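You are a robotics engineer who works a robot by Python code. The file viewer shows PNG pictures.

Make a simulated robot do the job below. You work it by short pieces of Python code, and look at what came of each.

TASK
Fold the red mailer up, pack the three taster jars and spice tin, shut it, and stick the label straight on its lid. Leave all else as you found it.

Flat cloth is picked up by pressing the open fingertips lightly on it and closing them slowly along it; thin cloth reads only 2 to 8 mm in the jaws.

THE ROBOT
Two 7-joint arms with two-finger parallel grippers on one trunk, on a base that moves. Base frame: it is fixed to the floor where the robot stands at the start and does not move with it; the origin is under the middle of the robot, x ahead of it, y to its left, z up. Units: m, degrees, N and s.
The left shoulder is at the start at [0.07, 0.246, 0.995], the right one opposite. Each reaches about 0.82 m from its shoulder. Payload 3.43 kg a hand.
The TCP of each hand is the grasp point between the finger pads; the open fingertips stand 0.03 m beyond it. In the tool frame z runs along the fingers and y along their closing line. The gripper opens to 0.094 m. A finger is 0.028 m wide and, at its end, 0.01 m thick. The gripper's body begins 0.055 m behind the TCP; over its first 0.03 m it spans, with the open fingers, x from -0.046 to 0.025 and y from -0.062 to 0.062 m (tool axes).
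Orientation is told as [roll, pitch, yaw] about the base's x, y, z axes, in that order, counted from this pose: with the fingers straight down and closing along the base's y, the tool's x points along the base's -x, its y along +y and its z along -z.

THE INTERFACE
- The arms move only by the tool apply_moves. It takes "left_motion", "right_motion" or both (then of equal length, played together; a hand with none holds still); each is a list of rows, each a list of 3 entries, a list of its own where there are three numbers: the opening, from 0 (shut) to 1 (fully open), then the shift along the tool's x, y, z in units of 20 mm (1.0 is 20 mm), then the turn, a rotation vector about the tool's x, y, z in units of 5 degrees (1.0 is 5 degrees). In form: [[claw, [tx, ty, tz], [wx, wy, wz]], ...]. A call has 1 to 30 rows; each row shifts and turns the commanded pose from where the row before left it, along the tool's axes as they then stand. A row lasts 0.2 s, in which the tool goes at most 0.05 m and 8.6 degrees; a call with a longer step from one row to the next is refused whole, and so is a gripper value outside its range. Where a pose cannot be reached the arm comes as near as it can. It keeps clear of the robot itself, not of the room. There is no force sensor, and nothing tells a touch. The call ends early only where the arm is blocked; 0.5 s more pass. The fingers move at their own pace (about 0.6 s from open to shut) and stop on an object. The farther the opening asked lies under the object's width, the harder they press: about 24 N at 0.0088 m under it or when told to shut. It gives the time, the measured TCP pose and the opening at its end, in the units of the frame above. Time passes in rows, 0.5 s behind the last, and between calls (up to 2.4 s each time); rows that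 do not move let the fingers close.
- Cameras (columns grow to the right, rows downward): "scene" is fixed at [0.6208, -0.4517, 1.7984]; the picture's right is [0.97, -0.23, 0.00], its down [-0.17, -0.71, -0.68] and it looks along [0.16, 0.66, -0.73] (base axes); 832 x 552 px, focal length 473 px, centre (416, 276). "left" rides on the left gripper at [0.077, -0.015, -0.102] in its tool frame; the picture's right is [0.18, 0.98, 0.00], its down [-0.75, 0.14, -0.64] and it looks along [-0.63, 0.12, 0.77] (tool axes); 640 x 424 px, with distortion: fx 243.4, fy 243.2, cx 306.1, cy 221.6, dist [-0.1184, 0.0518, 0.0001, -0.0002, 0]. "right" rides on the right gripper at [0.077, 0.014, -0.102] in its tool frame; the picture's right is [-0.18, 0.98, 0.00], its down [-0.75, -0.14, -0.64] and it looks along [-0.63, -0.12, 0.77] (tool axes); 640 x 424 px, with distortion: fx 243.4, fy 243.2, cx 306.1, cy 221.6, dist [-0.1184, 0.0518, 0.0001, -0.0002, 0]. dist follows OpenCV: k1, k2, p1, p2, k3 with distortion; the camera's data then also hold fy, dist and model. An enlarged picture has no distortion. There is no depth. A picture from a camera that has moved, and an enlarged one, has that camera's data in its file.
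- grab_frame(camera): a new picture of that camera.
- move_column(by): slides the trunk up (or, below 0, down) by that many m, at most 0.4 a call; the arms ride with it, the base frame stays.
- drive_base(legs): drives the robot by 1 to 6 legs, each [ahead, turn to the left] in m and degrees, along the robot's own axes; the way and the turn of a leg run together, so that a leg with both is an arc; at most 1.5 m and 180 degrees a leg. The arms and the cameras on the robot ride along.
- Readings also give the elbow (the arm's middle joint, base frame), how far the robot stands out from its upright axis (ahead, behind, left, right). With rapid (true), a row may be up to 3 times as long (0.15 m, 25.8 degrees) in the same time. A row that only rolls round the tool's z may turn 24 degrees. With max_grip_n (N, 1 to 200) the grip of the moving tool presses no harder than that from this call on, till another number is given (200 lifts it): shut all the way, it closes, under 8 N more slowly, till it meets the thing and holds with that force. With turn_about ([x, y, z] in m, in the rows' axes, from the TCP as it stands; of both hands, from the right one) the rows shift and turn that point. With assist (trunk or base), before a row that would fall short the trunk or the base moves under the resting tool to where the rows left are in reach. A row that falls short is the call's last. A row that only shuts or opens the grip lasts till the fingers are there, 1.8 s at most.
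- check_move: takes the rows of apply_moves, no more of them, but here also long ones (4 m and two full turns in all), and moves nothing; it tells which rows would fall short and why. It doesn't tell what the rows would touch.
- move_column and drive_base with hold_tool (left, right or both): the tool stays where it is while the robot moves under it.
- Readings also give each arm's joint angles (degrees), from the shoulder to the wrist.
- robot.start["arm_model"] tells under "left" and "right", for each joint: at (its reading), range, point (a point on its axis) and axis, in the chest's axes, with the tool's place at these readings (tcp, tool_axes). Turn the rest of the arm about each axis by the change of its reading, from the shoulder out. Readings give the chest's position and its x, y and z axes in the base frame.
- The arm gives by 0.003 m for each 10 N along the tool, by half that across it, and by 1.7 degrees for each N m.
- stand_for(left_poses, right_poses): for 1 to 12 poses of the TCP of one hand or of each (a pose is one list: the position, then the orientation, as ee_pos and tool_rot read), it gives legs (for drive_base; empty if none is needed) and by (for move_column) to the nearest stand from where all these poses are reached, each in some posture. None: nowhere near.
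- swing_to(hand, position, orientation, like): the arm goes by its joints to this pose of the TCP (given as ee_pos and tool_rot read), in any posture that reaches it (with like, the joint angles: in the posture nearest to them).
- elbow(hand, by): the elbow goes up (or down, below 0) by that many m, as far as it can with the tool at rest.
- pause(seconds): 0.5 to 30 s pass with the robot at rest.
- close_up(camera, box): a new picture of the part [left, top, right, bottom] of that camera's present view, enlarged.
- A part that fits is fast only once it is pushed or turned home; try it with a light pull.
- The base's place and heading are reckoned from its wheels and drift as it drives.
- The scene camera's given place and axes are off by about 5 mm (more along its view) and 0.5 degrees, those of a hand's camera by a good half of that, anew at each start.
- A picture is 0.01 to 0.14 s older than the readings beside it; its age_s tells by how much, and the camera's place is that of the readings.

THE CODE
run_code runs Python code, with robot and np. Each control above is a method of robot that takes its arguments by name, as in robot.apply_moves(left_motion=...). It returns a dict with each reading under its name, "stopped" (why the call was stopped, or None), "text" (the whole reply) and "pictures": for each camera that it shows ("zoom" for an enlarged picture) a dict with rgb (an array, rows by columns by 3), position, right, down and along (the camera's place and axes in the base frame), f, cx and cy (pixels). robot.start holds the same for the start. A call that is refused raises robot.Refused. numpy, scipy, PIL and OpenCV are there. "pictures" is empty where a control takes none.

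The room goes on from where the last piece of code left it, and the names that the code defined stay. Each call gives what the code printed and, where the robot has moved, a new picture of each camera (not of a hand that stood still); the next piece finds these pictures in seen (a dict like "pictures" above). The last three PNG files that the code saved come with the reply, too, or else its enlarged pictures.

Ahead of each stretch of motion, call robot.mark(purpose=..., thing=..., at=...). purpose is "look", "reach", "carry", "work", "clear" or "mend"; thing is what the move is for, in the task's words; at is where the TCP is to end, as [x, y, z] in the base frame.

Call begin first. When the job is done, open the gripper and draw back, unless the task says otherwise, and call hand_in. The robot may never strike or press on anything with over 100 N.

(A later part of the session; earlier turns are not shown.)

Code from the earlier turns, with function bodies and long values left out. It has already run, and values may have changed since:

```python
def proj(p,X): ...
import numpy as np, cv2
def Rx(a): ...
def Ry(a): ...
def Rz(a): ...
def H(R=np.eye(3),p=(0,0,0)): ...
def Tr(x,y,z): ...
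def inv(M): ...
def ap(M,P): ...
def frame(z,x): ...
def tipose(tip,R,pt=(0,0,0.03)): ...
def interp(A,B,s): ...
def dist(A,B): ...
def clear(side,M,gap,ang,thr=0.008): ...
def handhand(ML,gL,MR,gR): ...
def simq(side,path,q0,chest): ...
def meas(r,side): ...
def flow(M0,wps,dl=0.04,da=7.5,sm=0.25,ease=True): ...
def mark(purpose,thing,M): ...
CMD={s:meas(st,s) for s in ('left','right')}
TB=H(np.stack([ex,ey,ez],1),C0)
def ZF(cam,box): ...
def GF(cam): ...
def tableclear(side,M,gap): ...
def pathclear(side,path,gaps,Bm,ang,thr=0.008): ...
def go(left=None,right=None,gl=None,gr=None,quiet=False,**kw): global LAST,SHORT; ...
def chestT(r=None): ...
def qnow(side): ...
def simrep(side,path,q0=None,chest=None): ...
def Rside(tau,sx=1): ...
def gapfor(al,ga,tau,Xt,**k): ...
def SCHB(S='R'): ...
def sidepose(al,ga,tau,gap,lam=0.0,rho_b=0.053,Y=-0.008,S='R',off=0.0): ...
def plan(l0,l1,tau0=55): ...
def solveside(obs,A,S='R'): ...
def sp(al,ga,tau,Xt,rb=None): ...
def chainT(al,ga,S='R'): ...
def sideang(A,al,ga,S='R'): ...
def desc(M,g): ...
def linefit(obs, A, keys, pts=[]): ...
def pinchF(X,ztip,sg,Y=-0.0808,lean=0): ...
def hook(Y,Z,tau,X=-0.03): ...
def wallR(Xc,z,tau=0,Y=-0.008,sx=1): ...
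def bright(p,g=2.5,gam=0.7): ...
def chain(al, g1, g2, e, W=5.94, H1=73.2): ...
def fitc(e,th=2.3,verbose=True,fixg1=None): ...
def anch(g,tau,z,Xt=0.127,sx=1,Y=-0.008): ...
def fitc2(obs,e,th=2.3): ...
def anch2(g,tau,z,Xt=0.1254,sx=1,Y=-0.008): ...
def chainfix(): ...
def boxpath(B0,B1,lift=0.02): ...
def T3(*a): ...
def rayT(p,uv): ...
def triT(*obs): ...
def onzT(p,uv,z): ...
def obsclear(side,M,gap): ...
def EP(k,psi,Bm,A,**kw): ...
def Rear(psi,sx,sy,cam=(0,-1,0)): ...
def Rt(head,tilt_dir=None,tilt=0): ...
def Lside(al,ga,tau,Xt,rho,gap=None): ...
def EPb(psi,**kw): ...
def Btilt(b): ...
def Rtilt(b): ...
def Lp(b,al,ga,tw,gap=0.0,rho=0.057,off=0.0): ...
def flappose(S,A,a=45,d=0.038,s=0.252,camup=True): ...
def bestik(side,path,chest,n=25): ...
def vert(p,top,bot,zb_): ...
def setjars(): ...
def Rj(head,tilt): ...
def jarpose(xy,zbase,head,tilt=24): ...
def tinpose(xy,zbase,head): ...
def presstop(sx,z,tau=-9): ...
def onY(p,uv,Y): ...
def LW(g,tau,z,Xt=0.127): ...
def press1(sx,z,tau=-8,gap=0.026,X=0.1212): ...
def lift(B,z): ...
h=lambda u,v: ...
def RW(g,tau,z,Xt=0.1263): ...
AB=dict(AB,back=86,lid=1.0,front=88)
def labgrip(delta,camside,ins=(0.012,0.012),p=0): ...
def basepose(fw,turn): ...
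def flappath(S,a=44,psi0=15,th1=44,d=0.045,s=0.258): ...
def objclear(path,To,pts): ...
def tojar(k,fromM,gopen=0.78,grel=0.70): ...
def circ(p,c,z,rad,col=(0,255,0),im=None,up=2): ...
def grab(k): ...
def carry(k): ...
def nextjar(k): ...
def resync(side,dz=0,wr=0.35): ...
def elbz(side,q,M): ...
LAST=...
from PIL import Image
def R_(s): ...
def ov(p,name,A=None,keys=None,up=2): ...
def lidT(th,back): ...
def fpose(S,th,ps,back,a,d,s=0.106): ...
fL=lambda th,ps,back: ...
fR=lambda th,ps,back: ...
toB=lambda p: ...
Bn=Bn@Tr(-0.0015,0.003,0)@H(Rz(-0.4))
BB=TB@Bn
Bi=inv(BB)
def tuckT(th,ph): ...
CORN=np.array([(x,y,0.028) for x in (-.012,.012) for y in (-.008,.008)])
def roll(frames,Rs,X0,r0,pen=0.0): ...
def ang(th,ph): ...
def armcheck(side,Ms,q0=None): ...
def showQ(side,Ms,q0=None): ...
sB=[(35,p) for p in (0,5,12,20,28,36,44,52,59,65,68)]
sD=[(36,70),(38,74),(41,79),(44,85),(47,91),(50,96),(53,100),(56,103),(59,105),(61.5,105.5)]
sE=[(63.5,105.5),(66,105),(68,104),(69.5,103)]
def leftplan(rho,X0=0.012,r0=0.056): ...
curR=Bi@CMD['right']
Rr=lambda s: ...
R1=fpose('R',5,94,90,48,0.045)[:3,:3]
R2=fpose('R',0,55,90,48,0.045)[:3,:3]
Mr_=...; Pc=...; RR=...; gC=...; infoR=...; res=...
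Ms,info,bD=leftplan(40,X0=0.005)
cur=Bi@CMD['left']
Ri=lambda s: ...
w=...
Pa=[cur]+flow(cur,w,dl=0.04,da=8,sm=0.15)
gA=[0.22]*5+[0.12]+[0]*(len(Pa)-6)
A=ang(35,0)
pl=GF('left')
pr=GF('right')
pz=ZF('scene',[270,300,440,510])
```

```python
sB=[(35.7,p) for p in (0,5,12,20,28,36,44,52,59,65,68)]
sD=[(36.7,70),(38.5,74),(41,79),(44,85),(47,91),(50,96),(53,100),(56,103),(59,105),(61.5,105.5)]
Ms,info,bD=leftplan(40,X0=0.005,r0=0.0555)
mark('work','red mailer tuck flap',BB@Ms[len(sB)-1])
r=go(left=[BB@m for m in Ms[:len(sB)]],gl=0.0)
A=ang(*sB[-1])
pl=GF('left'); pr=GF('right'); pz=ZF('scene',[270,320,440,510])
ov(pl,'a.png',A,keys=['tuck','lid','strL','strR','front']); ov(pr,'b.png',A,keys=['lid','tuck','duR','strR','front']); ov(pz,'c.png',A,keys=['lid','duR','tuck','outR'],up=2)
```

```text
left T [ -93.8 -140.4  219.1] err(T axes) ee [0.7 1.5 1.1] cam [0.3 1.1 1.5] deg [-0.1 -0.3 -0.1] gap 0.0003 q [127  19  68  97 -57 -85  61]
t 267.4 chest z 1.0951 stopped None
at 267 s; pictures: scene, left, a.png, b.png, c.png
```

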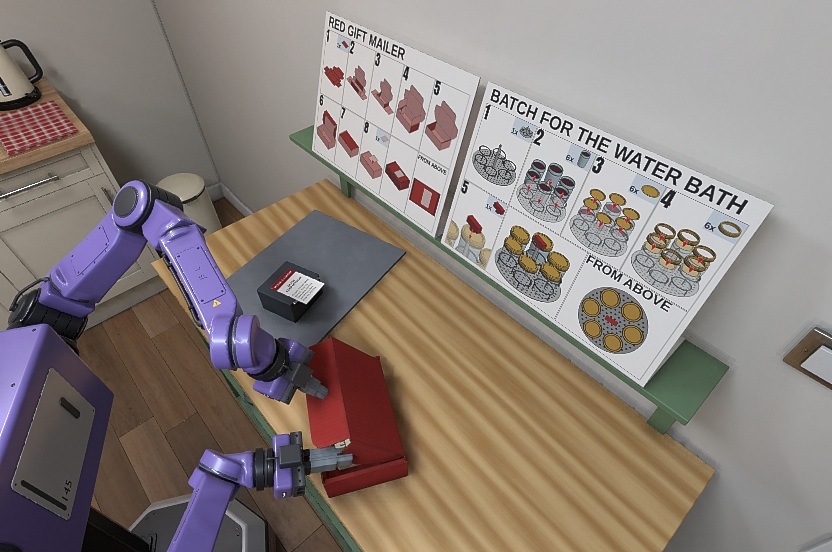

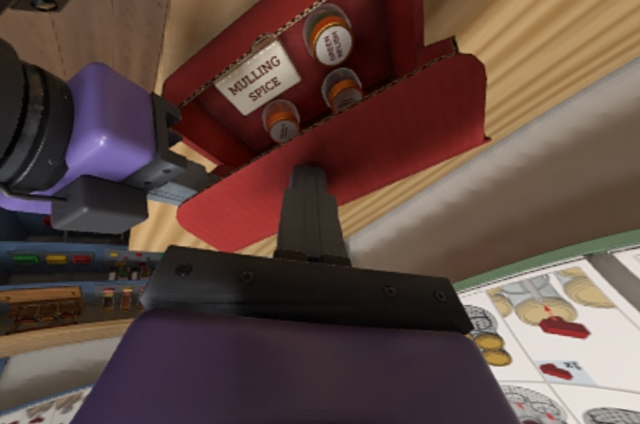

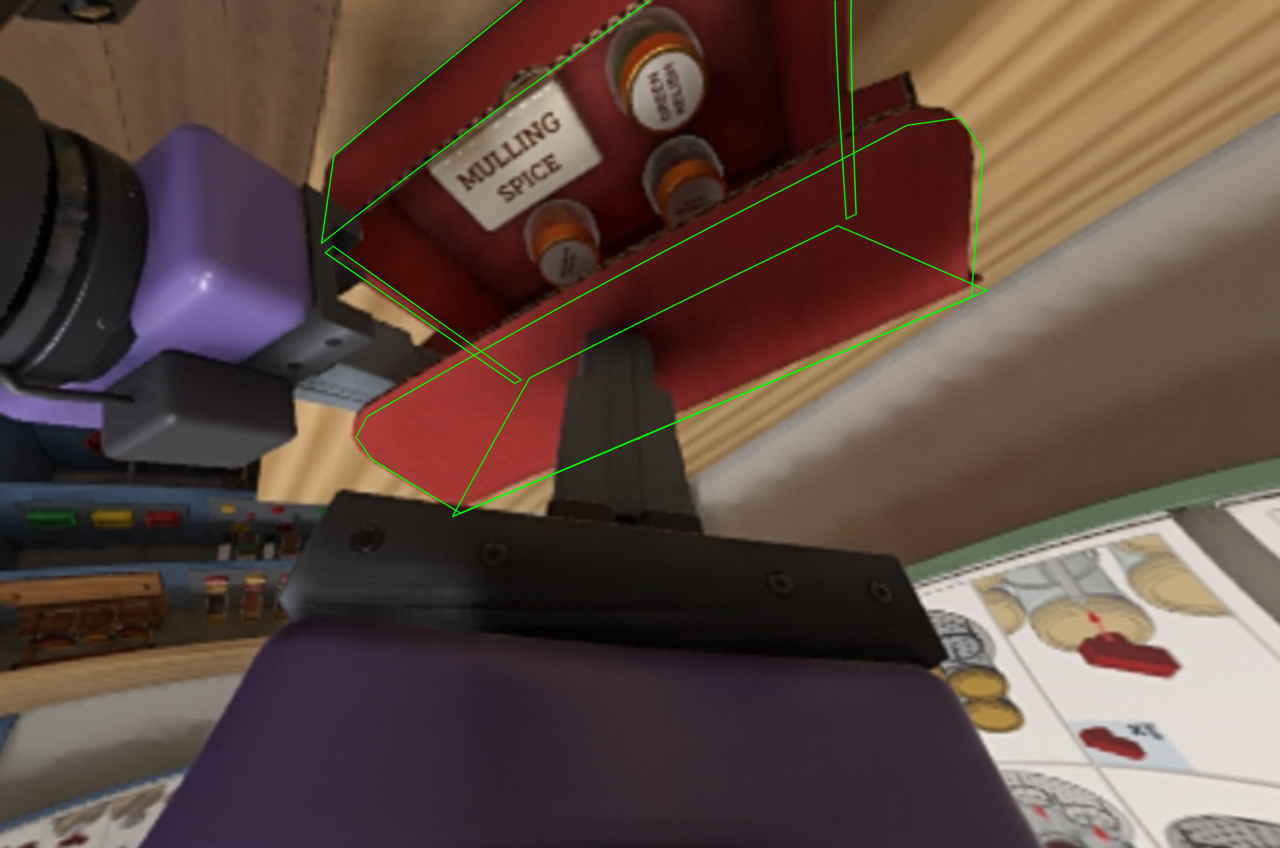

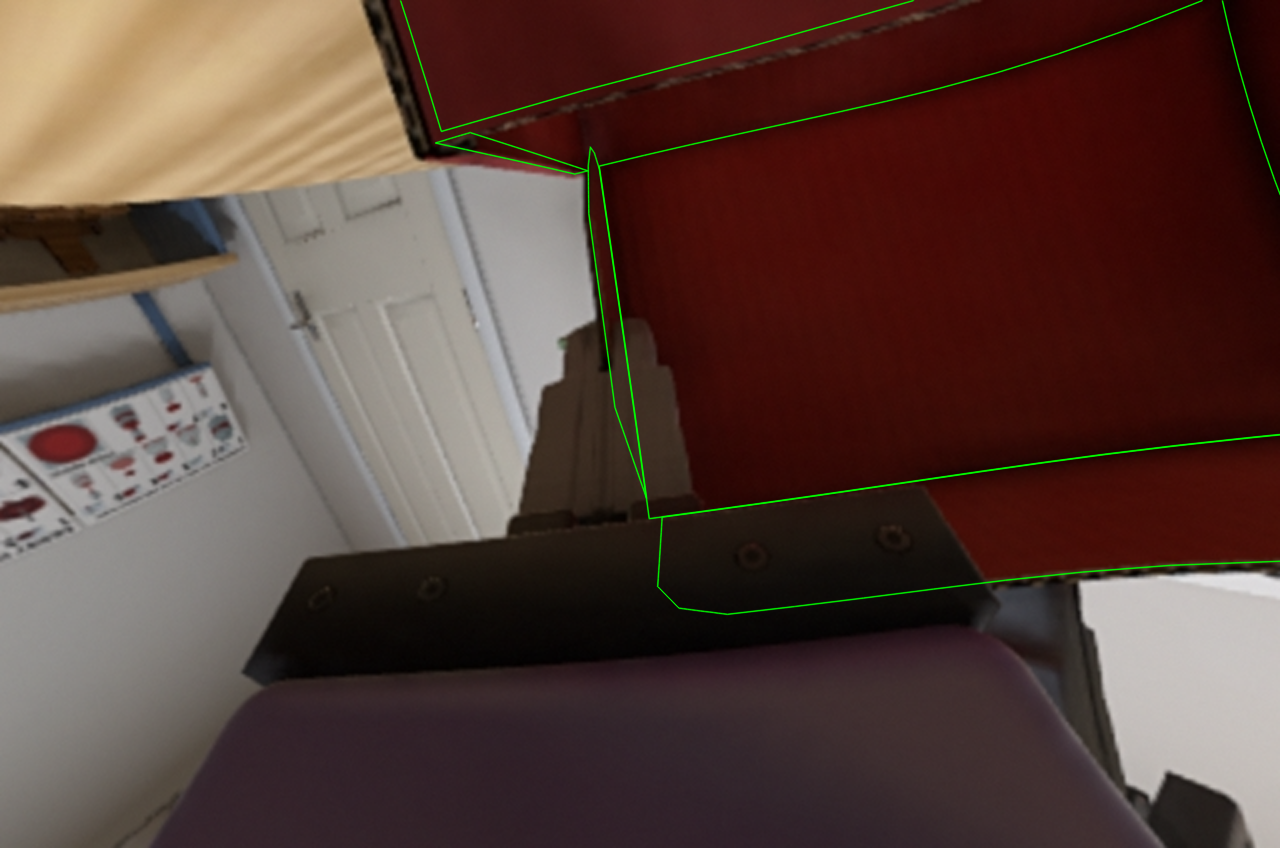

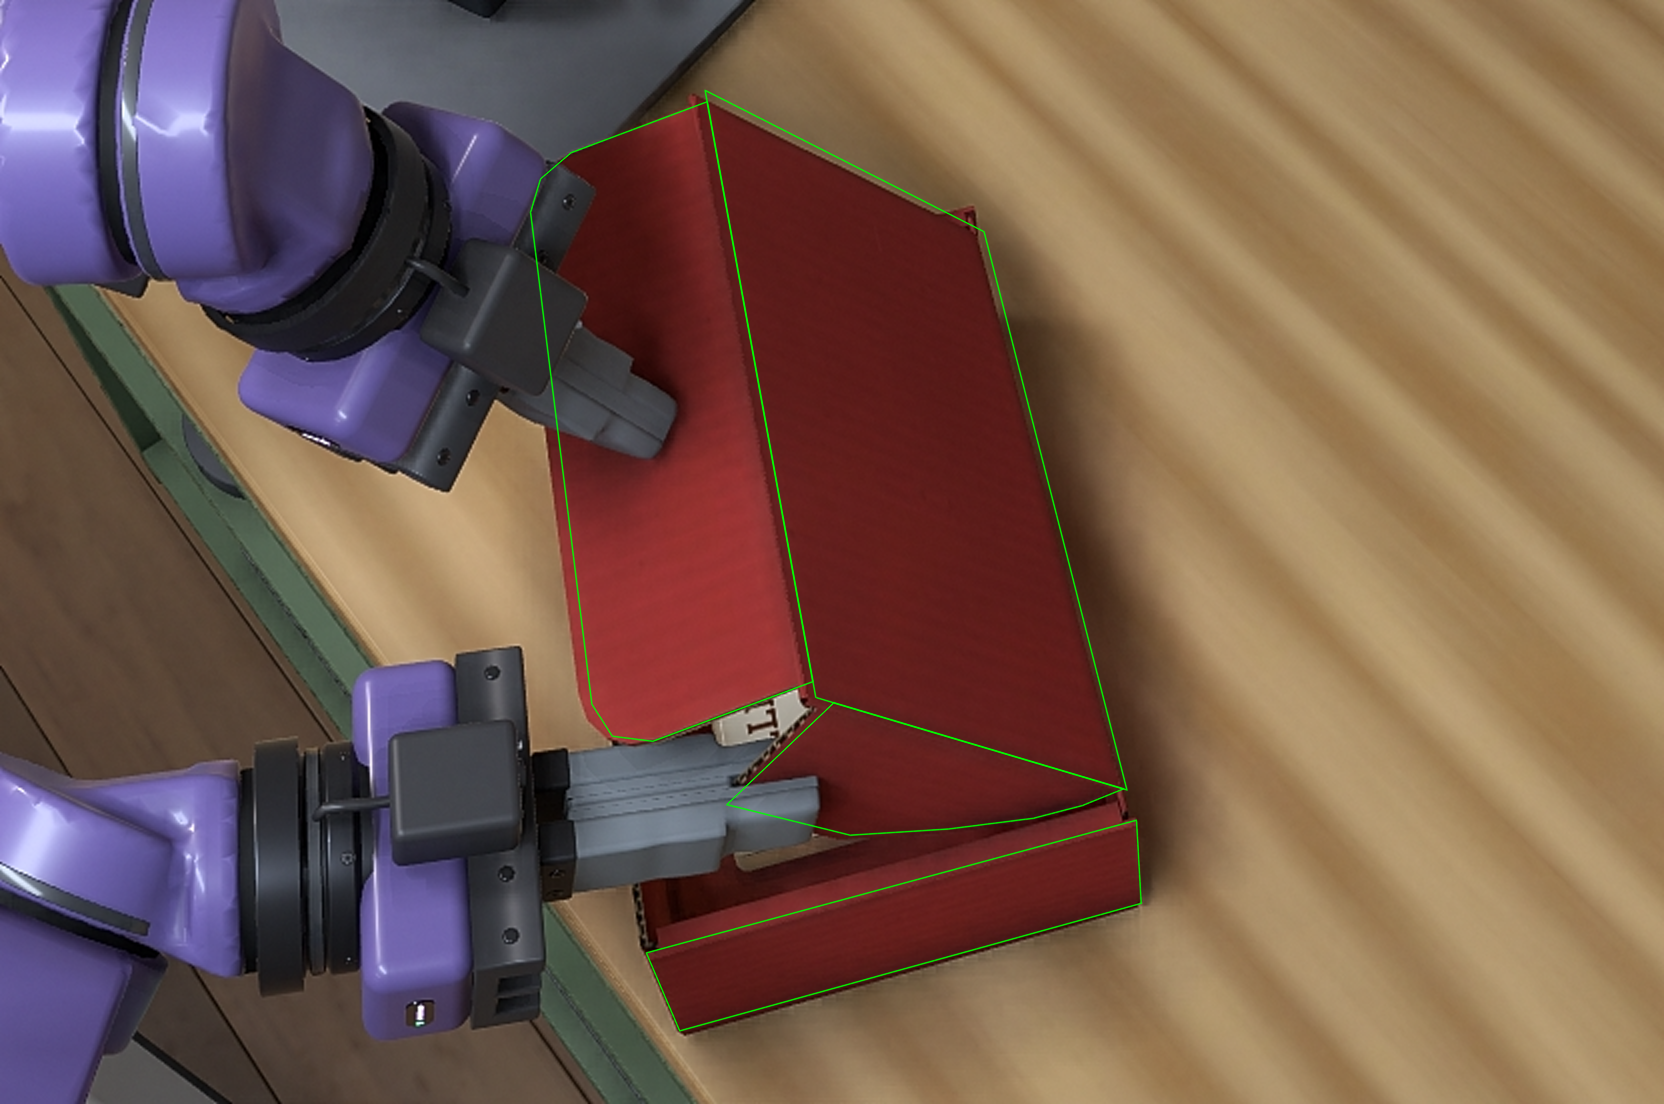

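```python
resync('right'); curR=Bi@CMD['right']
Mr_,infoR=roll([lidT(s[0],90) for s in [(36.5,0)]+sD+sE],[RR]*(1+len(sD+sE)),0.079,0.060)
w=[tipose((0.114,-0.052,0.138),interp(curR,H(R1),0.18)[:3,:3]),tipose((0.162,-0.048,0.139),interp(curR,H(R1),0.75)[:3,:3]),tipose((0.172,0.015,0.148),R2),tipose((0.130,0.070,0.144),interp(H(R2),H(RR),0.85)[:3,:3]),Tr(0,0.006,0.0045)@Mr_[0]]
Pc=[curR]+flow(curR,w,dl=0.04,da=8.3,sm=0.15); gC=[0.22]*6+[0.12]+[0]*(len(Pc)-7)
simrep('right',[BB@m for m in Pc+Mr_]); pathclear('right',[BB@m for m in Pc],gC,Bn,ang(38,66),0.012)
hh=[round(float(handhand(CMD['left'],0,BB@m,0.02)[0]),3) for m in Pc]; print(hh)
assert min(hh)>0.017
mark('reach','red mailer lid',BB@Pc[-1])
r=go(right=[BB@m for m in Pc],gr=gC)
A=ang(37,66)
pl=GF('left'); pr=GF('right'); pz=ZF('scene',[270,320,440,510])
ov(pl,'a.png',A,keys=['tuck','lid','strL','strR','front']); ov(pr,'b.png',A,keys=['lid','tuck','duR','outR']); ov(pz,'c.png',A,keys=['lid','duR','tuck','outR'],up=2)
```

```text
right sim err 0.0001 margin [42 46 62 13 27 67 18] end [ 91  30  84  62 -21 -76 -50] max step 23.0
  row 0 [('tip+', 'duR', 9.8), ('fin+', 'duR', 10.7), ('tip-', 'duR', 10.3), ('fin-', 'duR', 10.6)] table 0.06670000000000001 cam
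  row 1 [('tip+', 'duR', 7.1)] table 0.0877 cam
  row 2 [('tip+', 'duR', 5.5)] table 0.12279999999999999 cam
  row 16 [('tip+', 'lid', 8.5)] table 0.12459999999999999 tip-
[0.029, 0.026, 0.028, 0.031, 0.036, 0.04, 0.048, 0.06, 0.073, 0.082, 0.089, 0.097, 0.105, 0.115, 0.121, 0.108, 0.098]
right T [ 39.8 -69.3 152.4] err(T axes) ee [ 0.5 -0.4 -0.7] cam [ 1.2  1.3 -1.2] deg [ 0.1 -0.3 -0.1] gap 0.0 q [ 93  22  84  49 -15 -84 -49]
t 272.3 chest z 1.0942 stopped None
at 272 s; pictures: scene, right, a.png, b.png, c.png
```

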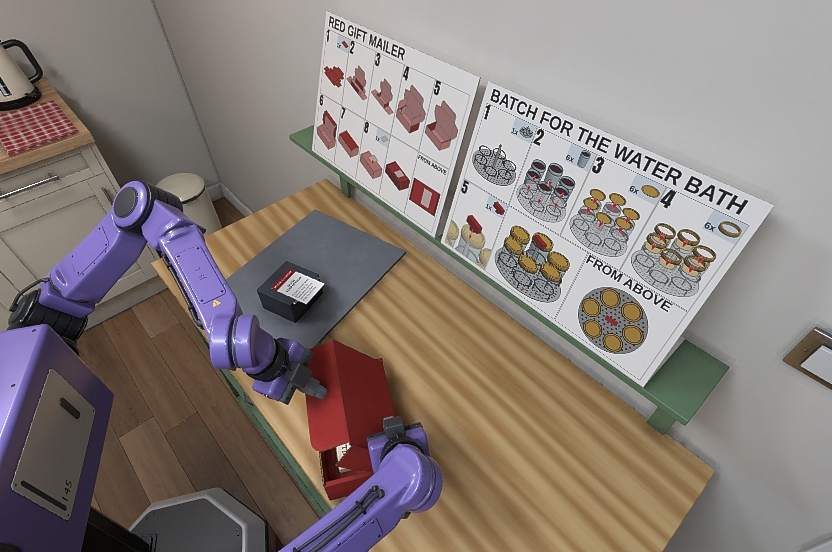

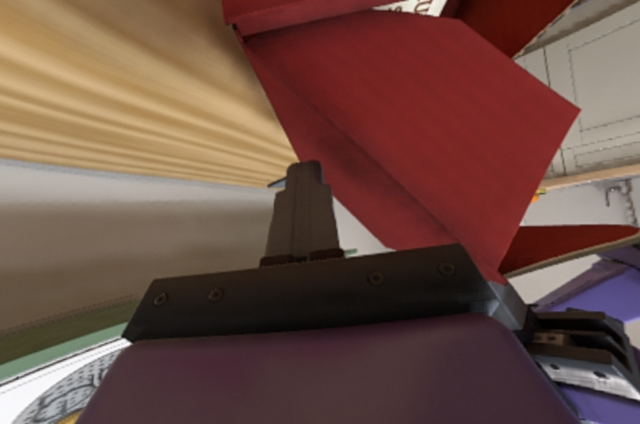

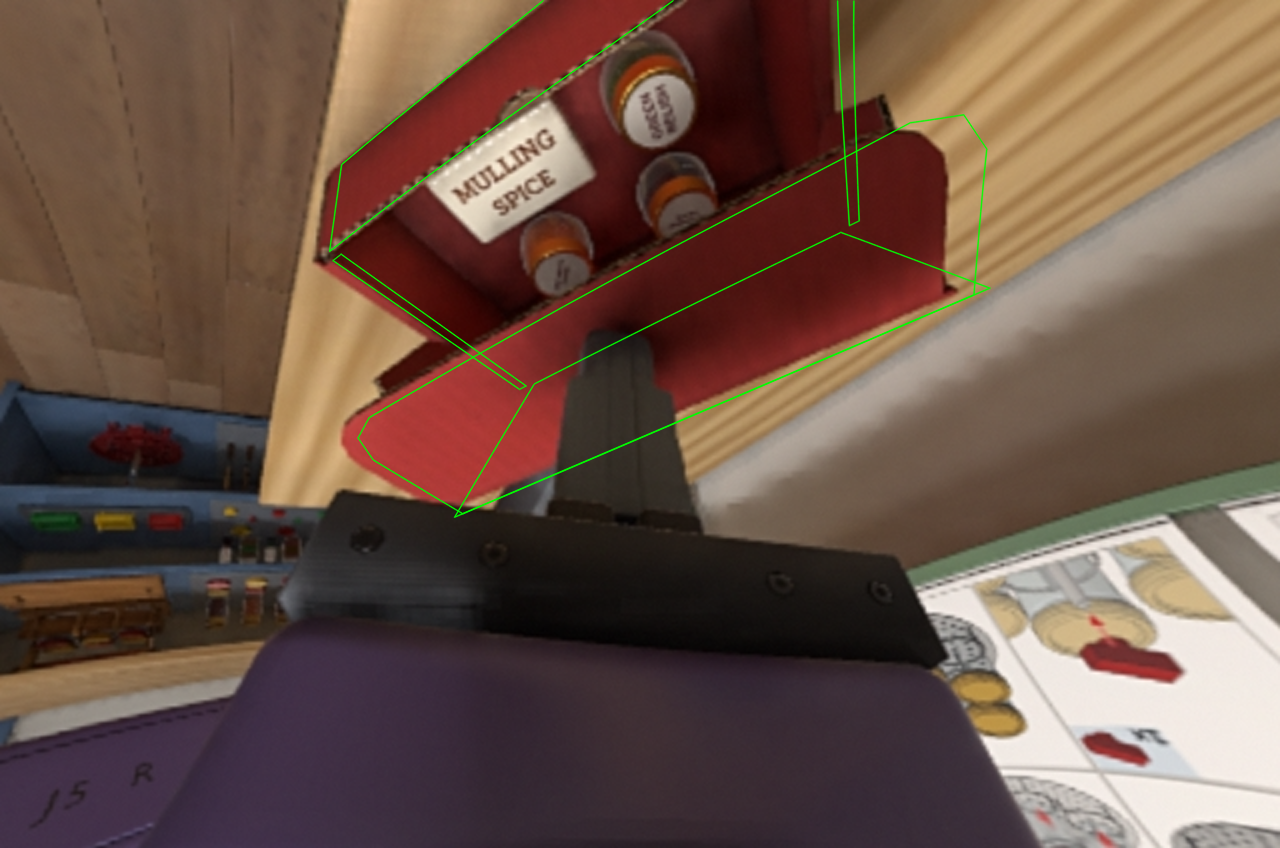

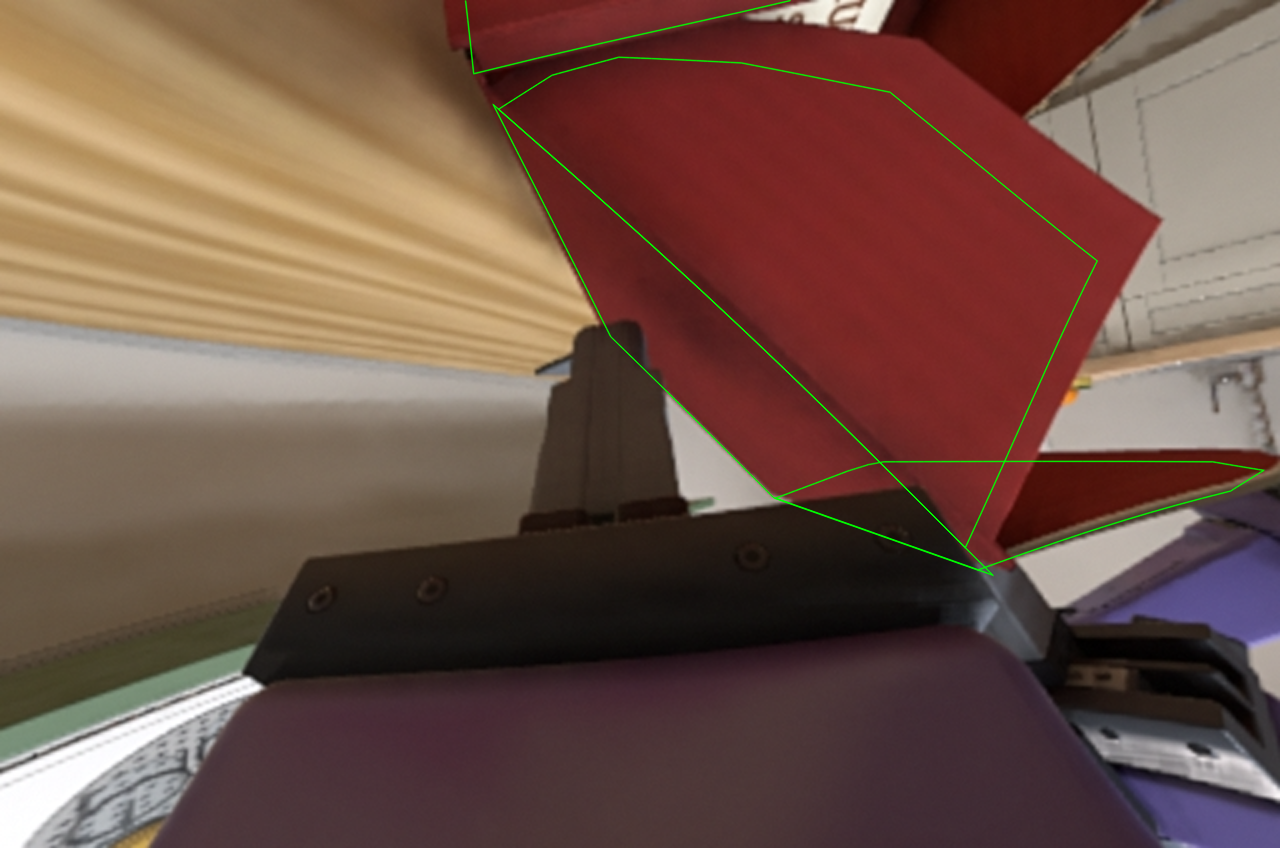

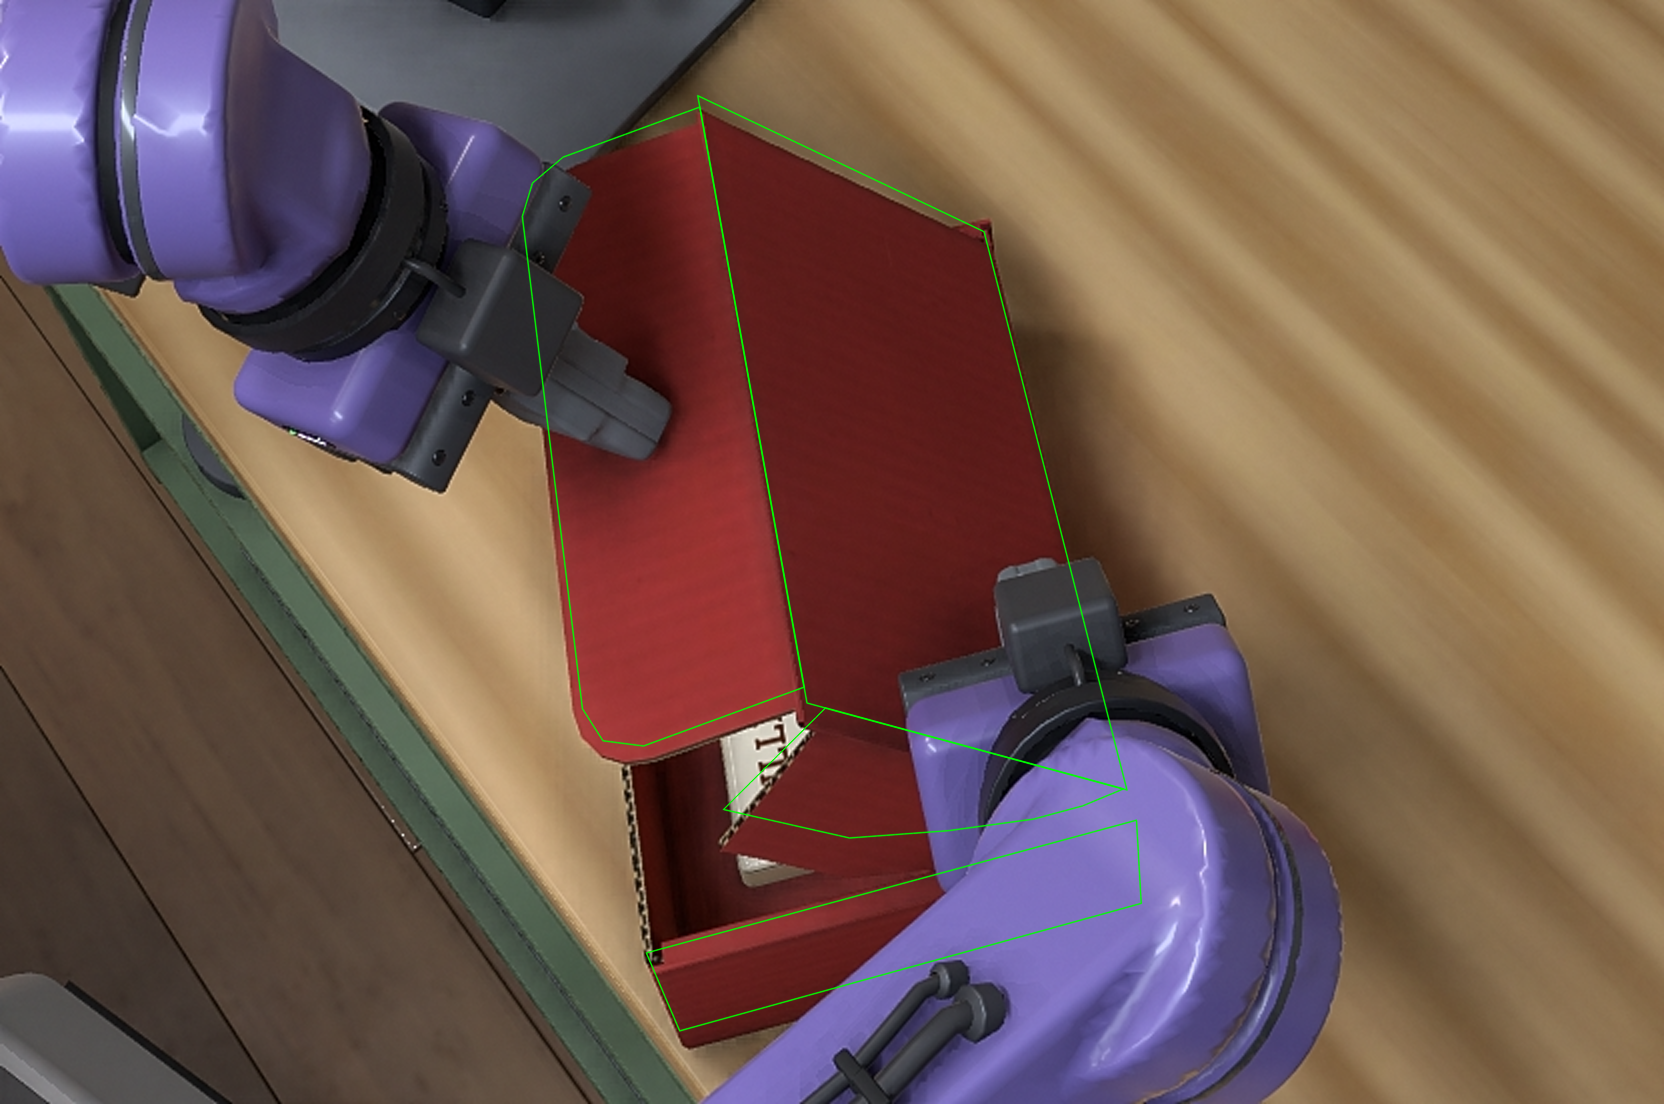

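```python
from scipy.optimize import least_squares
def mpt(kind,c,P):
    c=np.array(c)/1000
    if kind=='box': return c
    if kind=='lid': return ap(lidT(P['th'],P['back']),c)
    if kind=='tuck': return ap(lidT(P['th'],P['back'])@Tr(0,0.15433,0)@H(Rx(P['ph'])),c)
    if kind=='duR': return ap(lidT(P['th'],P['back'])@Tr(0.1118,0,0)@H(Ry(-P['pR'])),c)
    if kind=='duL': return ap(lidT(P['th'],P['back'])@Tr(-0.1118,0,0)@H(Ry(P['pL'])),c)
    if kind=='front': return ap(Tr(0,-0.07964,-0.00115)@H(Rx(-P['front'])),c)
def fit(obs,P0,keys):
    def mk(x):
        P=dict(P0); P.update(zip(keys,x)); return P,Bn@Tr(P['dx']/1000,P['dy']/1000,0)@H(Rz(P['yaw']))
    def res(x):
        P,B=mk(x); o=[]
        for p,uv,kind,c in obs:
            X=ap(TB@B,mpt(kind,c,P)); e=np.ravel(proj(p,X))[:2]-np.array(uv)
            o+=list(e*np.linalg.norm(X-np.array(p['position']))/p['f']*1000)
        return o
    s=least_squares(res,[P0[k] for k in keys],loss='soft_l1',f_scale=1.5); P,B=mk(s.x)
    print({k:round(float(P[k]),1) for k in keys}); print(np.round(s.fun,1).reshape(-1,2).tolist()); return P,B
P0=dict(dx=0,dy=0,yaw=0,th=37,ph=66,back=90,pR=88,pL=88,front=89.5)
obs=[(pz,h(690,1048),'box',(123.8,-80.1,-2.3)),(pz,h(655,966),'box',(123.8,-80.1,72)),(pz,h(990,221),'box',(-123.8,80.1,73)),
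 (pz,h(797,712),'tuck',(106.8,0,-1.1)),(pz,h(699,124),'tuck',(-106.8,0,-1.1)),(pz,h(637,764),'tuck',(106.8,50,-1.1)),(pz,h(722,848),'duR',(63.3,124.2,-1)),
 (pl,h(318,261),'box',(123.8,-80.1,72)),(pl,h(945,288),'tuck',(-106.8,0,0)),(pl,h(884,97),'duL',(-63.3,124.2,0)),(pl,h(377,383),'duR',(63.3,124.2,0)),
 (pr,h(1161,218),'duR',(63.3,124.2,-1.1)),(pr,h(920,39),'duR',(63.3,66.8,-1.1)),(pr,h(448,48),'box',(123.8,80.1,72)),(pr,h(999,543),'duR',(0,146.4,-1.1))]
Pf,Bf=fit(obs,P0,['dx','dy','yaw','th','ph','pR','pL','back'])
Pf2,Bf2=fit(obs[7:],P0,['dx','dy','yaw','th','pR','pL'])
for P_,B_ in ((Pf,Bf),(Pf2,Bf2)):
    Tk=TB@B_@lidT(P_['th'],P_['back'])@Tr(0,0.15433,0)@H(Rx(Pf['ph'])); print((ap(inv(Tk)@meas(LAST,'left'),CORN)*1000).round(1).tolist())
```

```text
{'dx': 5.8, 'dy': 2.7, 'yaw': -0.4, 'th': 37.7, 'ph': 64.1, 'pR': 88.5, 'pL': 89.1, 'back': 92.4}
[[-0.6, 1.0], [0.0, 2.3], [0.2, -2.1], [0.4, -0.9], [-0.1, -0.4], [-0.5, 0.5], [0.4, -0.4], [1.3, 0.9], [2.8, 3.0], [-0.3, -0.5], [3.0, -3.1], [1.0, -0.0], [-0.1, -0.4], [0.4, -1.8], [-0.5, -0.6]]
{'dx': 6.4, 'dy': 0.2, 'yaw': 0.1, 'th': 37.6, 'pR': 88.2, 'pL': 88.3}
[[-1.2, 0.8], [2.1, 3.3], [-0.4, -0.8], [3.4, -1.5], [0.5, -0.3], [-1.6, -1.0], [2.2, -2.1], [-2.0, 0.0]]
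[[15.4, 34.4, -8.8], [3.1, 24.4, -11.2], [0.0, 52.3, -4.4], [-12.3, 42.3, -6.9]]
[[14.3, 35.2, -8.7], [2.1, 25.1, -11.2], [-1.2, 52.9, -4.3], [-13.4, 42.9, -6.7]]
at 272 s; pictures: none, as the robot has not moved
```

```python
Bn=Bn@Tr(0.006,0.0015,0)@H(Rz(-0.2)); BB=TB@Bn; Bi=inv(BB); BK=91.2
def tuckT(th,ph): return lidT(th,BK)@Tr(0,0.15433,0)@H(Rx(ph))
def ang(th,ph): return dict(AB,back=BK,lid=90+th-BK,tuck=ph,duL=88.5,duR=88.5)
cur=Bi@CMD['left']; c0=ap(inv(tuckT(37.7,66))@cur,CORN[2]); print(c0)
sD=[(37.7,66),(38.3,68),(39.5,72),(41.5,77),(44,83),(46.5,89),(49,94),(51.5,99),(54,103),(56.5,105.5),(58.5,107),(60.5,107.5)]
sE=[(62.5,107.5),(64.5,107.5),(66.3,107),(67.5,106.5)]
bD=[26,28,32,37,42,49,56,63,70,75,79,82]+[84,86,87,87.5]
Ms,info=roll([tuckT(*s) for s in sD+sE],[Rj(90,b)@Rz(40) for b in bD],c0[0],c0[1]); print(info[0],info[-1],dist(Ms[0],cur))
Mr_,infoR=roll([lidT(s[0],BK) for s in sD+sE],[RR]*len(sD+sE),0.076,0.060,pen=0.0)
Mr_=[Tr(*(lidT(s[0],BK)[:3,2]*0.0022*min(1,i/4)))@m for i,(m,s) in enumerate(zip(Mr_,sD+sE))]
print(dist(Mr_[0],Bi@CMD['right']))
simrep('left',[BB@m for m in Ms]); simrep('right',[BB@m for m in Mr_])
for m,mr,s in list(zip(Ms,Mr_,sD+sE))[::3]:
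    print(s,[(a,b,float(d)) for a,b,d in clear('left',m,0,ang(*s),0.010) if not(a.startswith('tip') and b=='tuck')],[(a,b,float(d)) for a,b,d in clear('right',mr,0,ang(*s),0.006) if not(a.startswith('tip') and b=='lid')],tableclear('left',BB@m,0))
n=len(sD)
PLd=[CMD['left']]+[BB@m for m in Ms[:n]]; PRd=[interp(CMD['right'],BB@Mr_[0],0.6)]+[BB@m for m in Mr_[:n]]
mark('work','red mailer lid',PLd[-1])
r=go(left=PLd,right=PRd,gl=0.0,gr=0.0)
A=ang(*sD[-1])
pl=GF('left'); pr=GF('right'); pz=ZF('scene',[280,340,430,510])
ov(pl,'a.png',A,keys=['tuck','front']); ov(pr,'b.png',A,keys=['lid','tuck','duR','outR']); ov(pz,'c.png',A,keys=['lid','tuck','outR'],up=2)
```

```text
[-0.0008  0.0505 -0.0053]
(2, -1, 51) (2, -1, 51) (np.float64(0.0021166798192257387), np.float64(0.1999999999999986))
(np.float64(0.009571487028134635), np.float64(0.19999999999999982))
left sim err 0.0001 margin [39 16 79 22 49 44 21] end [ 118   -7   40  118 -114 -120  151] max step 11.0
right sim err 0.0000 margin [ 77  48  63  51 144  82 121] end [ 92  30  83  62 -20 -75 -51] max step 1.0
(37.7, 66) [] [] (np.float64(0.1829), 'tip-')
(41.5, 77) [] [] (np.float64(0.16369999999999998), 'tip-')
(49, 94) [] [] (np.float64(0.1321), 'tip-')
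(56.5, 105.5) [] [] (np.float64(0.0608), 'cam')
(62.5, 107.5) [] [] (np.float64(0.0259), 'cam')
(67.5, 106.5) [('tip-', 'front', 5.0)] [] (np.float64(0.0132), 'cam')
left T [-109.4 -169.2  115.6] err(T axes) ee [-2.1 -1.5 -0.7] cam [-1.  -1.2 -0.9] deg [-0.3  0.1  0. ] gap 0.0003 q [ 122   -2   44  121 -115 -111  141]
right T [ 29.9 -92.8 129.6] err(T axes) ee [-0.3  0.8  1.2] cam [-0.2  0.6 -0. ] deg [-0.1  0.2 -0.1] gap 0.0 q [ 91  29  85  61 -20 -78 -49]
t 275.4 chest z 1.0943 stopped None
at 275 s; pictures: scene, right, left, a.png, b.png, c.png
```

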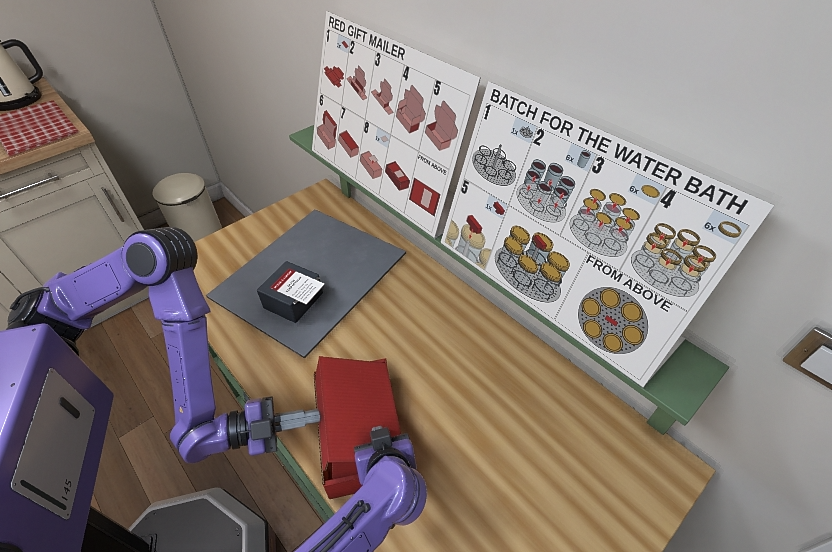

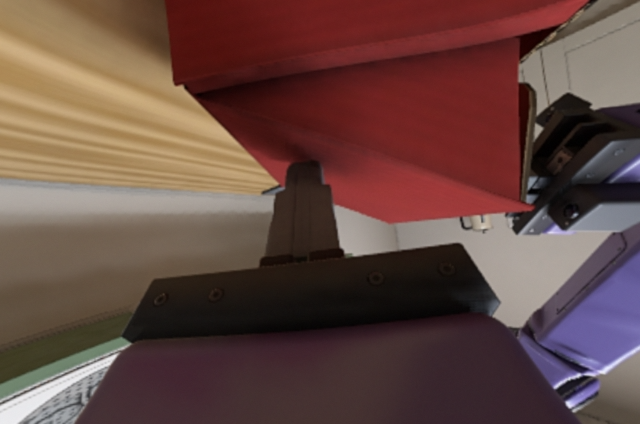

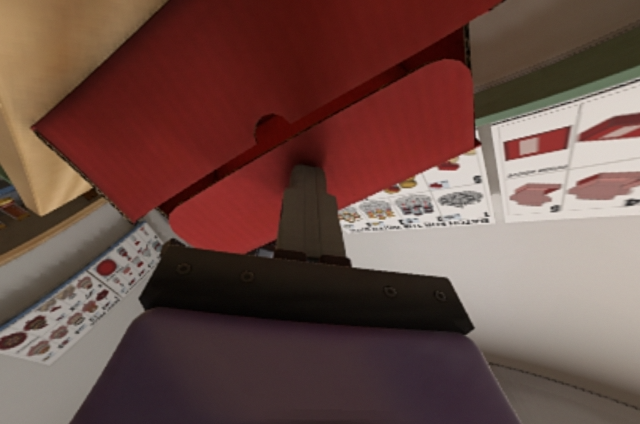

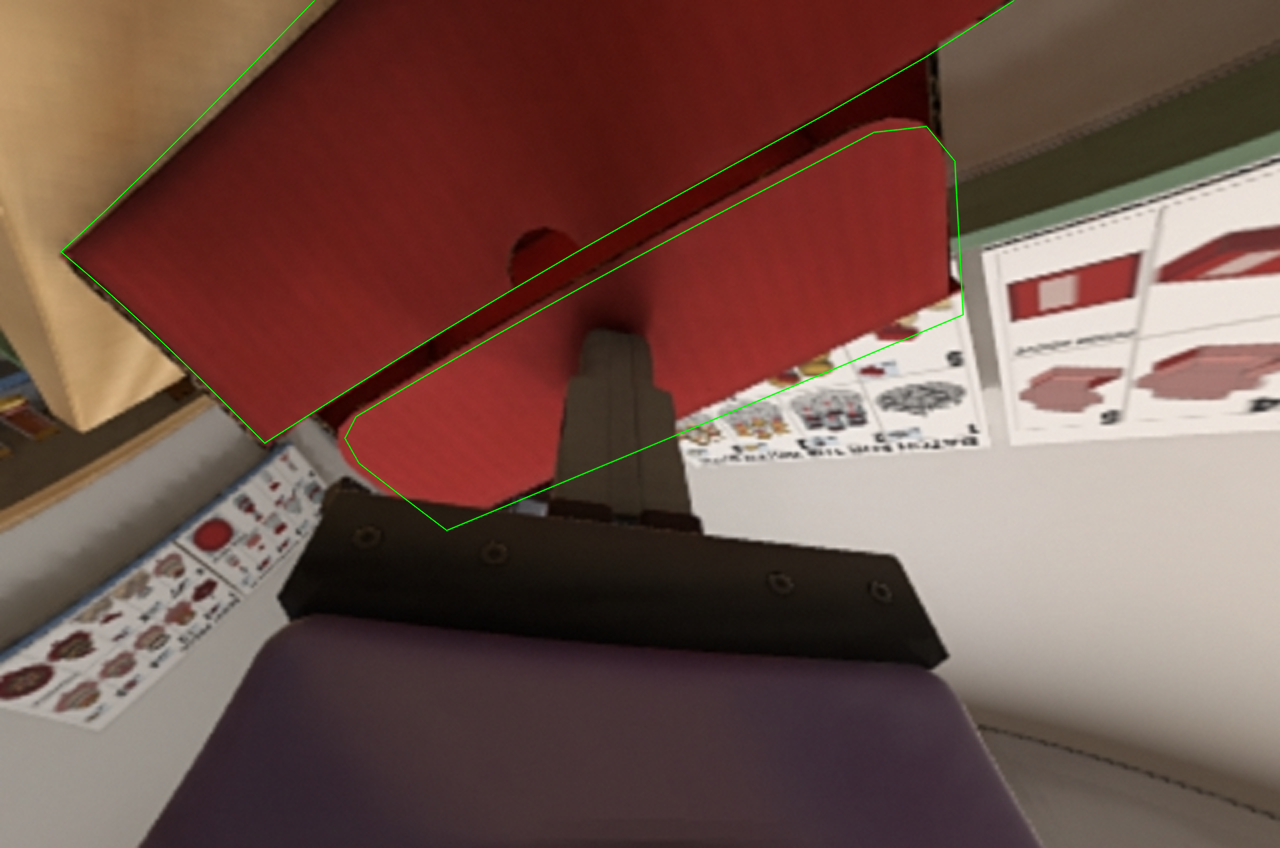

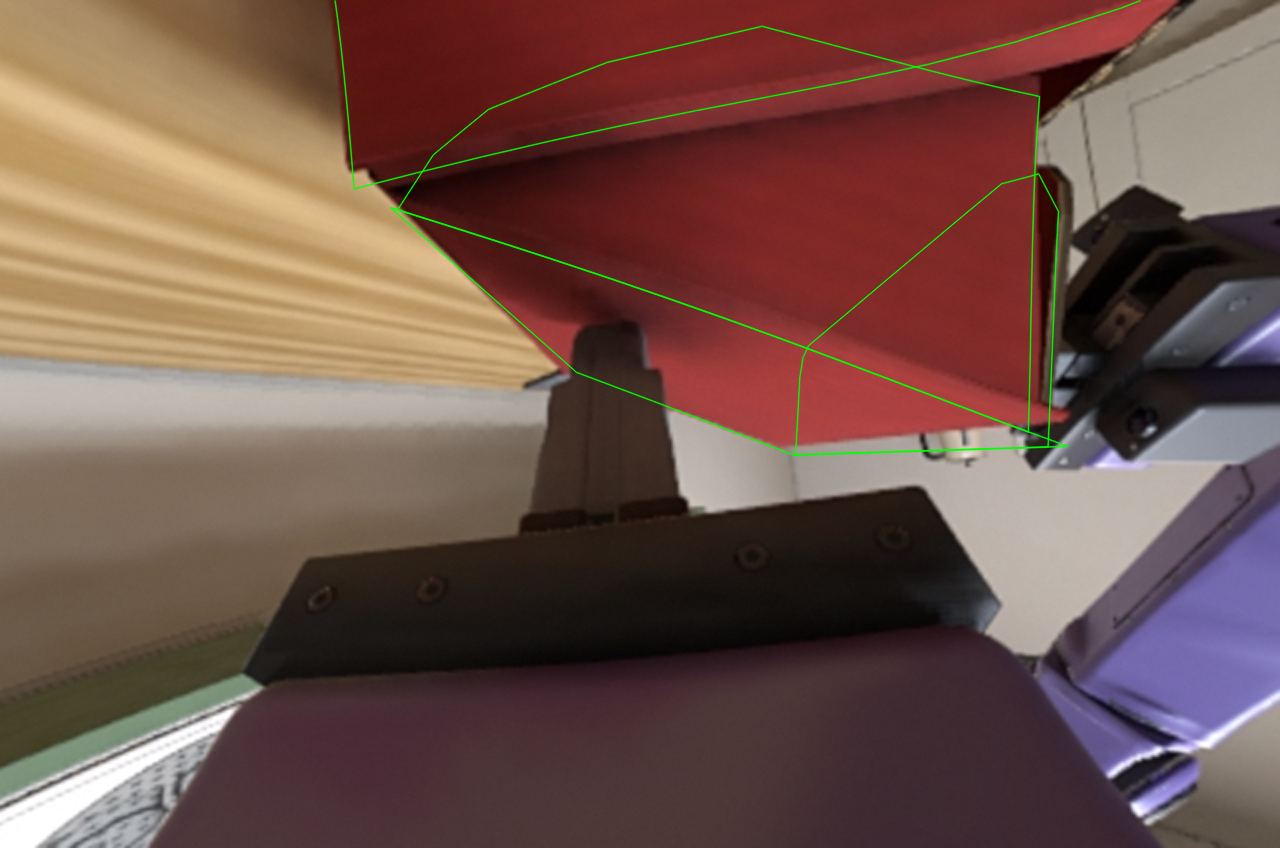

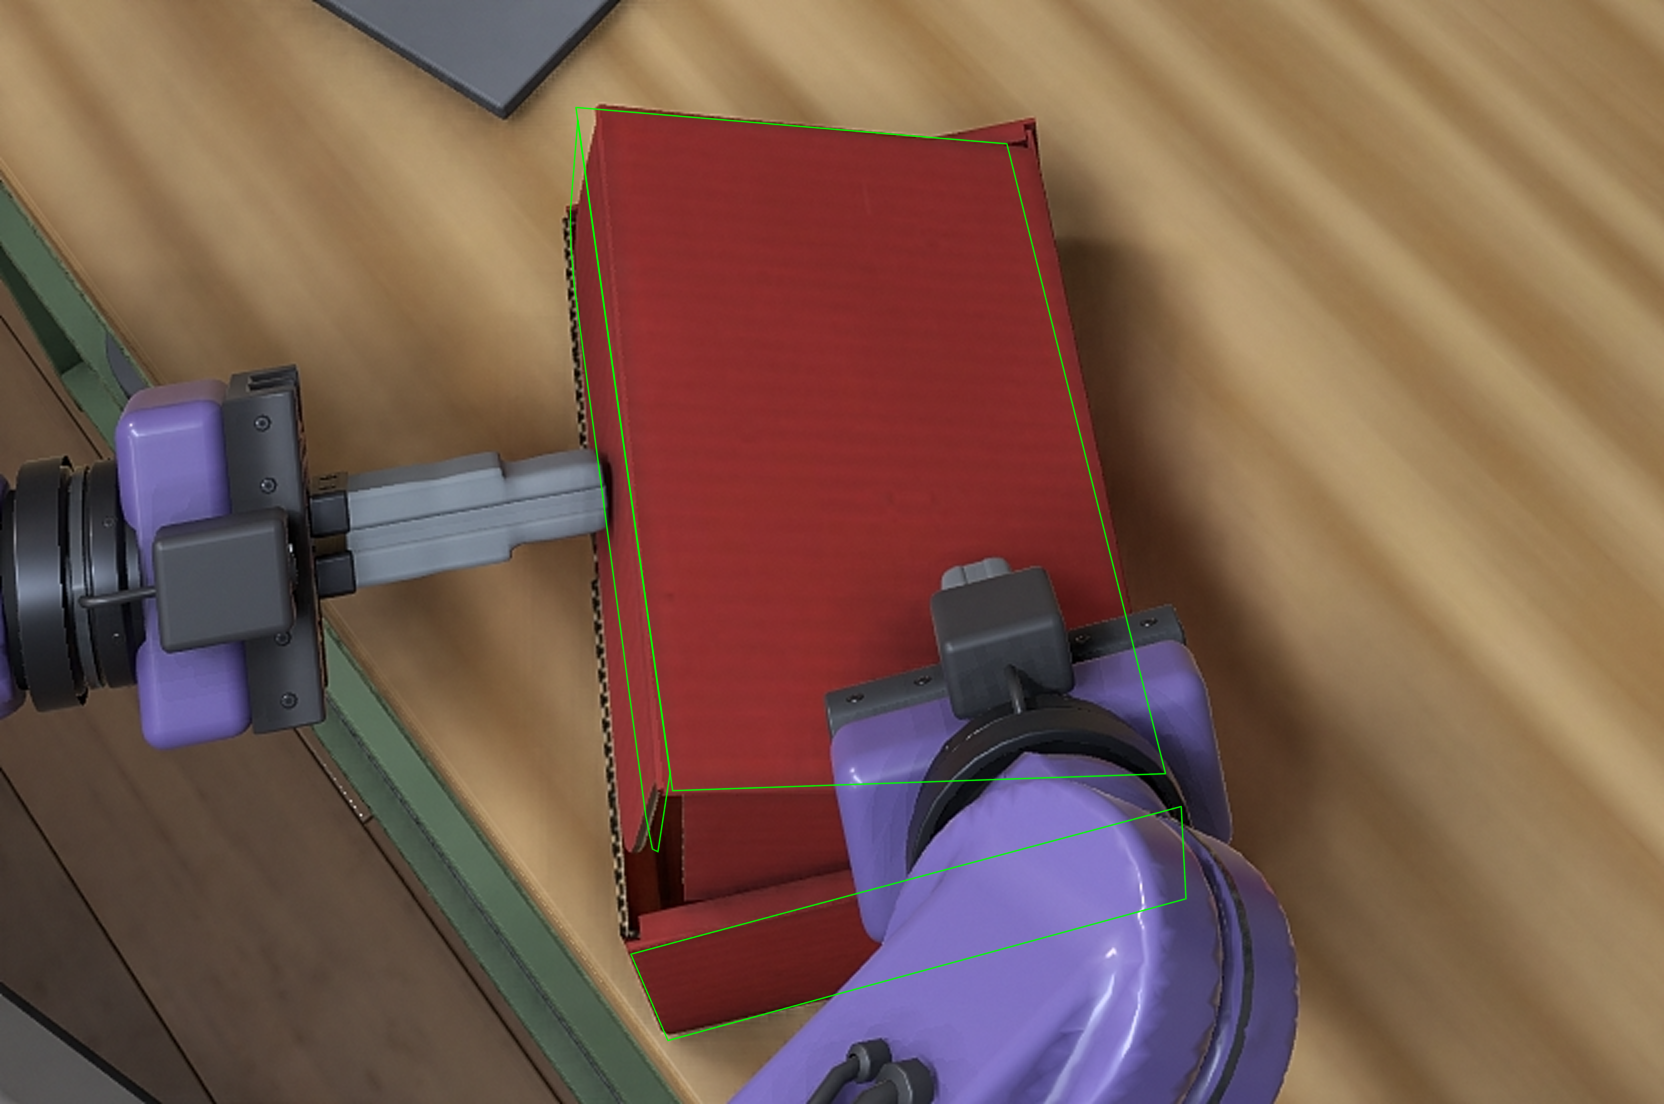

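```python
z1=ZF('scene',[300,430,400,500]); z2=ZF('right',[460,0,640,230])
for p,nm in ((z1,'a.png'),(z2,'b.png')):
    im=p['rgb'].astype(float); Image.fromarray((255*(im/255)**0.7).astype(np.uint8)).resize((im.shape[1]*2,im.shape[0]*2),Image.LANCZOS).save(nm)
obs=[(pz,h(666,1036),'box',(123.8,-80.1,-2.3)),(pz,h(624,946),'box',(123.8,-80.1,72)),(pz,h(1034,119),'box',(-123.8,80.1,73)),(pz,h(567,207),'box',(-123.8,-80.1,72.5)),
 (pz,h(597,105),'lid',(-111.8,155,-1.1)),(pz,h(663,795),'lid',(111.8,155,-1.1)),(pz,h(566,220),'front',(-119.7,-72.7,0)),(pz,h(625,935),'front',(119.7,-72.7,0)),(pz,h(1028,146),'lid',(-111.8,0,-1.1)),
 (pl,h(265,443),'front',(119.7,-72.7,-1.1)),(pl,h(959,290),'lid',(-111.8,155,0)),(pl,h(340,452),'tuck',(100.9,61.8,-1.1)),(pl,h(945,150),'tuck',(-106.8,50,-1.1)),
 (pr,h(350,172),'box',(123.8,80.1,72)),(pr,h(1068,416),'lid',(111.8,155,0)),(pr,h(1058,170),'tuck',(100.9,61.8,0)),(pr,h(1072,196),'tuck',(106.8,50,-1.1)),(pz,h(634,852),'tuck',(100.9,61.8,0))]
Pf,Bf=fit(obs,dict(P0,th=61,ph=104,back=91),['dx','dy','yaw','th','ph','back','front'])
tip=mpt('tuck',(0,66.8,-1.15),Pf)*1000; wall=mpt('front',(0,-72.7,1.15),Pf)*1000; hinge=mpt('lid',(0,0,0),Pf)*1000
print(tip,wall,hinge,np.linalg.norm(tip-hinge),np.linalg.norm(wall-hinge))
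```

```text
{'dx': 1.1, 'dy': 4.0, 'yaw': -2.4, 'th': 61.5, 'ph': 102.7, 'back': 91.1, 'front': 89.7}
[[-0.5, 1.1], [0.9, 1.8], [-0.2, -0.8], [-1.0, 0.0], [1.0, -1.0], [0.8, -1.5], [-0.1, -0.4], [0.3, 0.8], [2.7, 0.8], [-1.1, -1.1], [4.1, 0.4], [-1.9, -4.6], [3.0, -0.9], [-2.1, -1.2], [0.8, 3.6], [-1.1, -1.9], [1.9, 1.3], [-0.1, -0.9]]
[  0.     -76.6532  80.8522] [  0.     -78.8894  71.5552] [ 0.     78.2241 71.0561] 155.18677988041313 157.11427225167213
at 275 s; pictures: a.png, b.png
```

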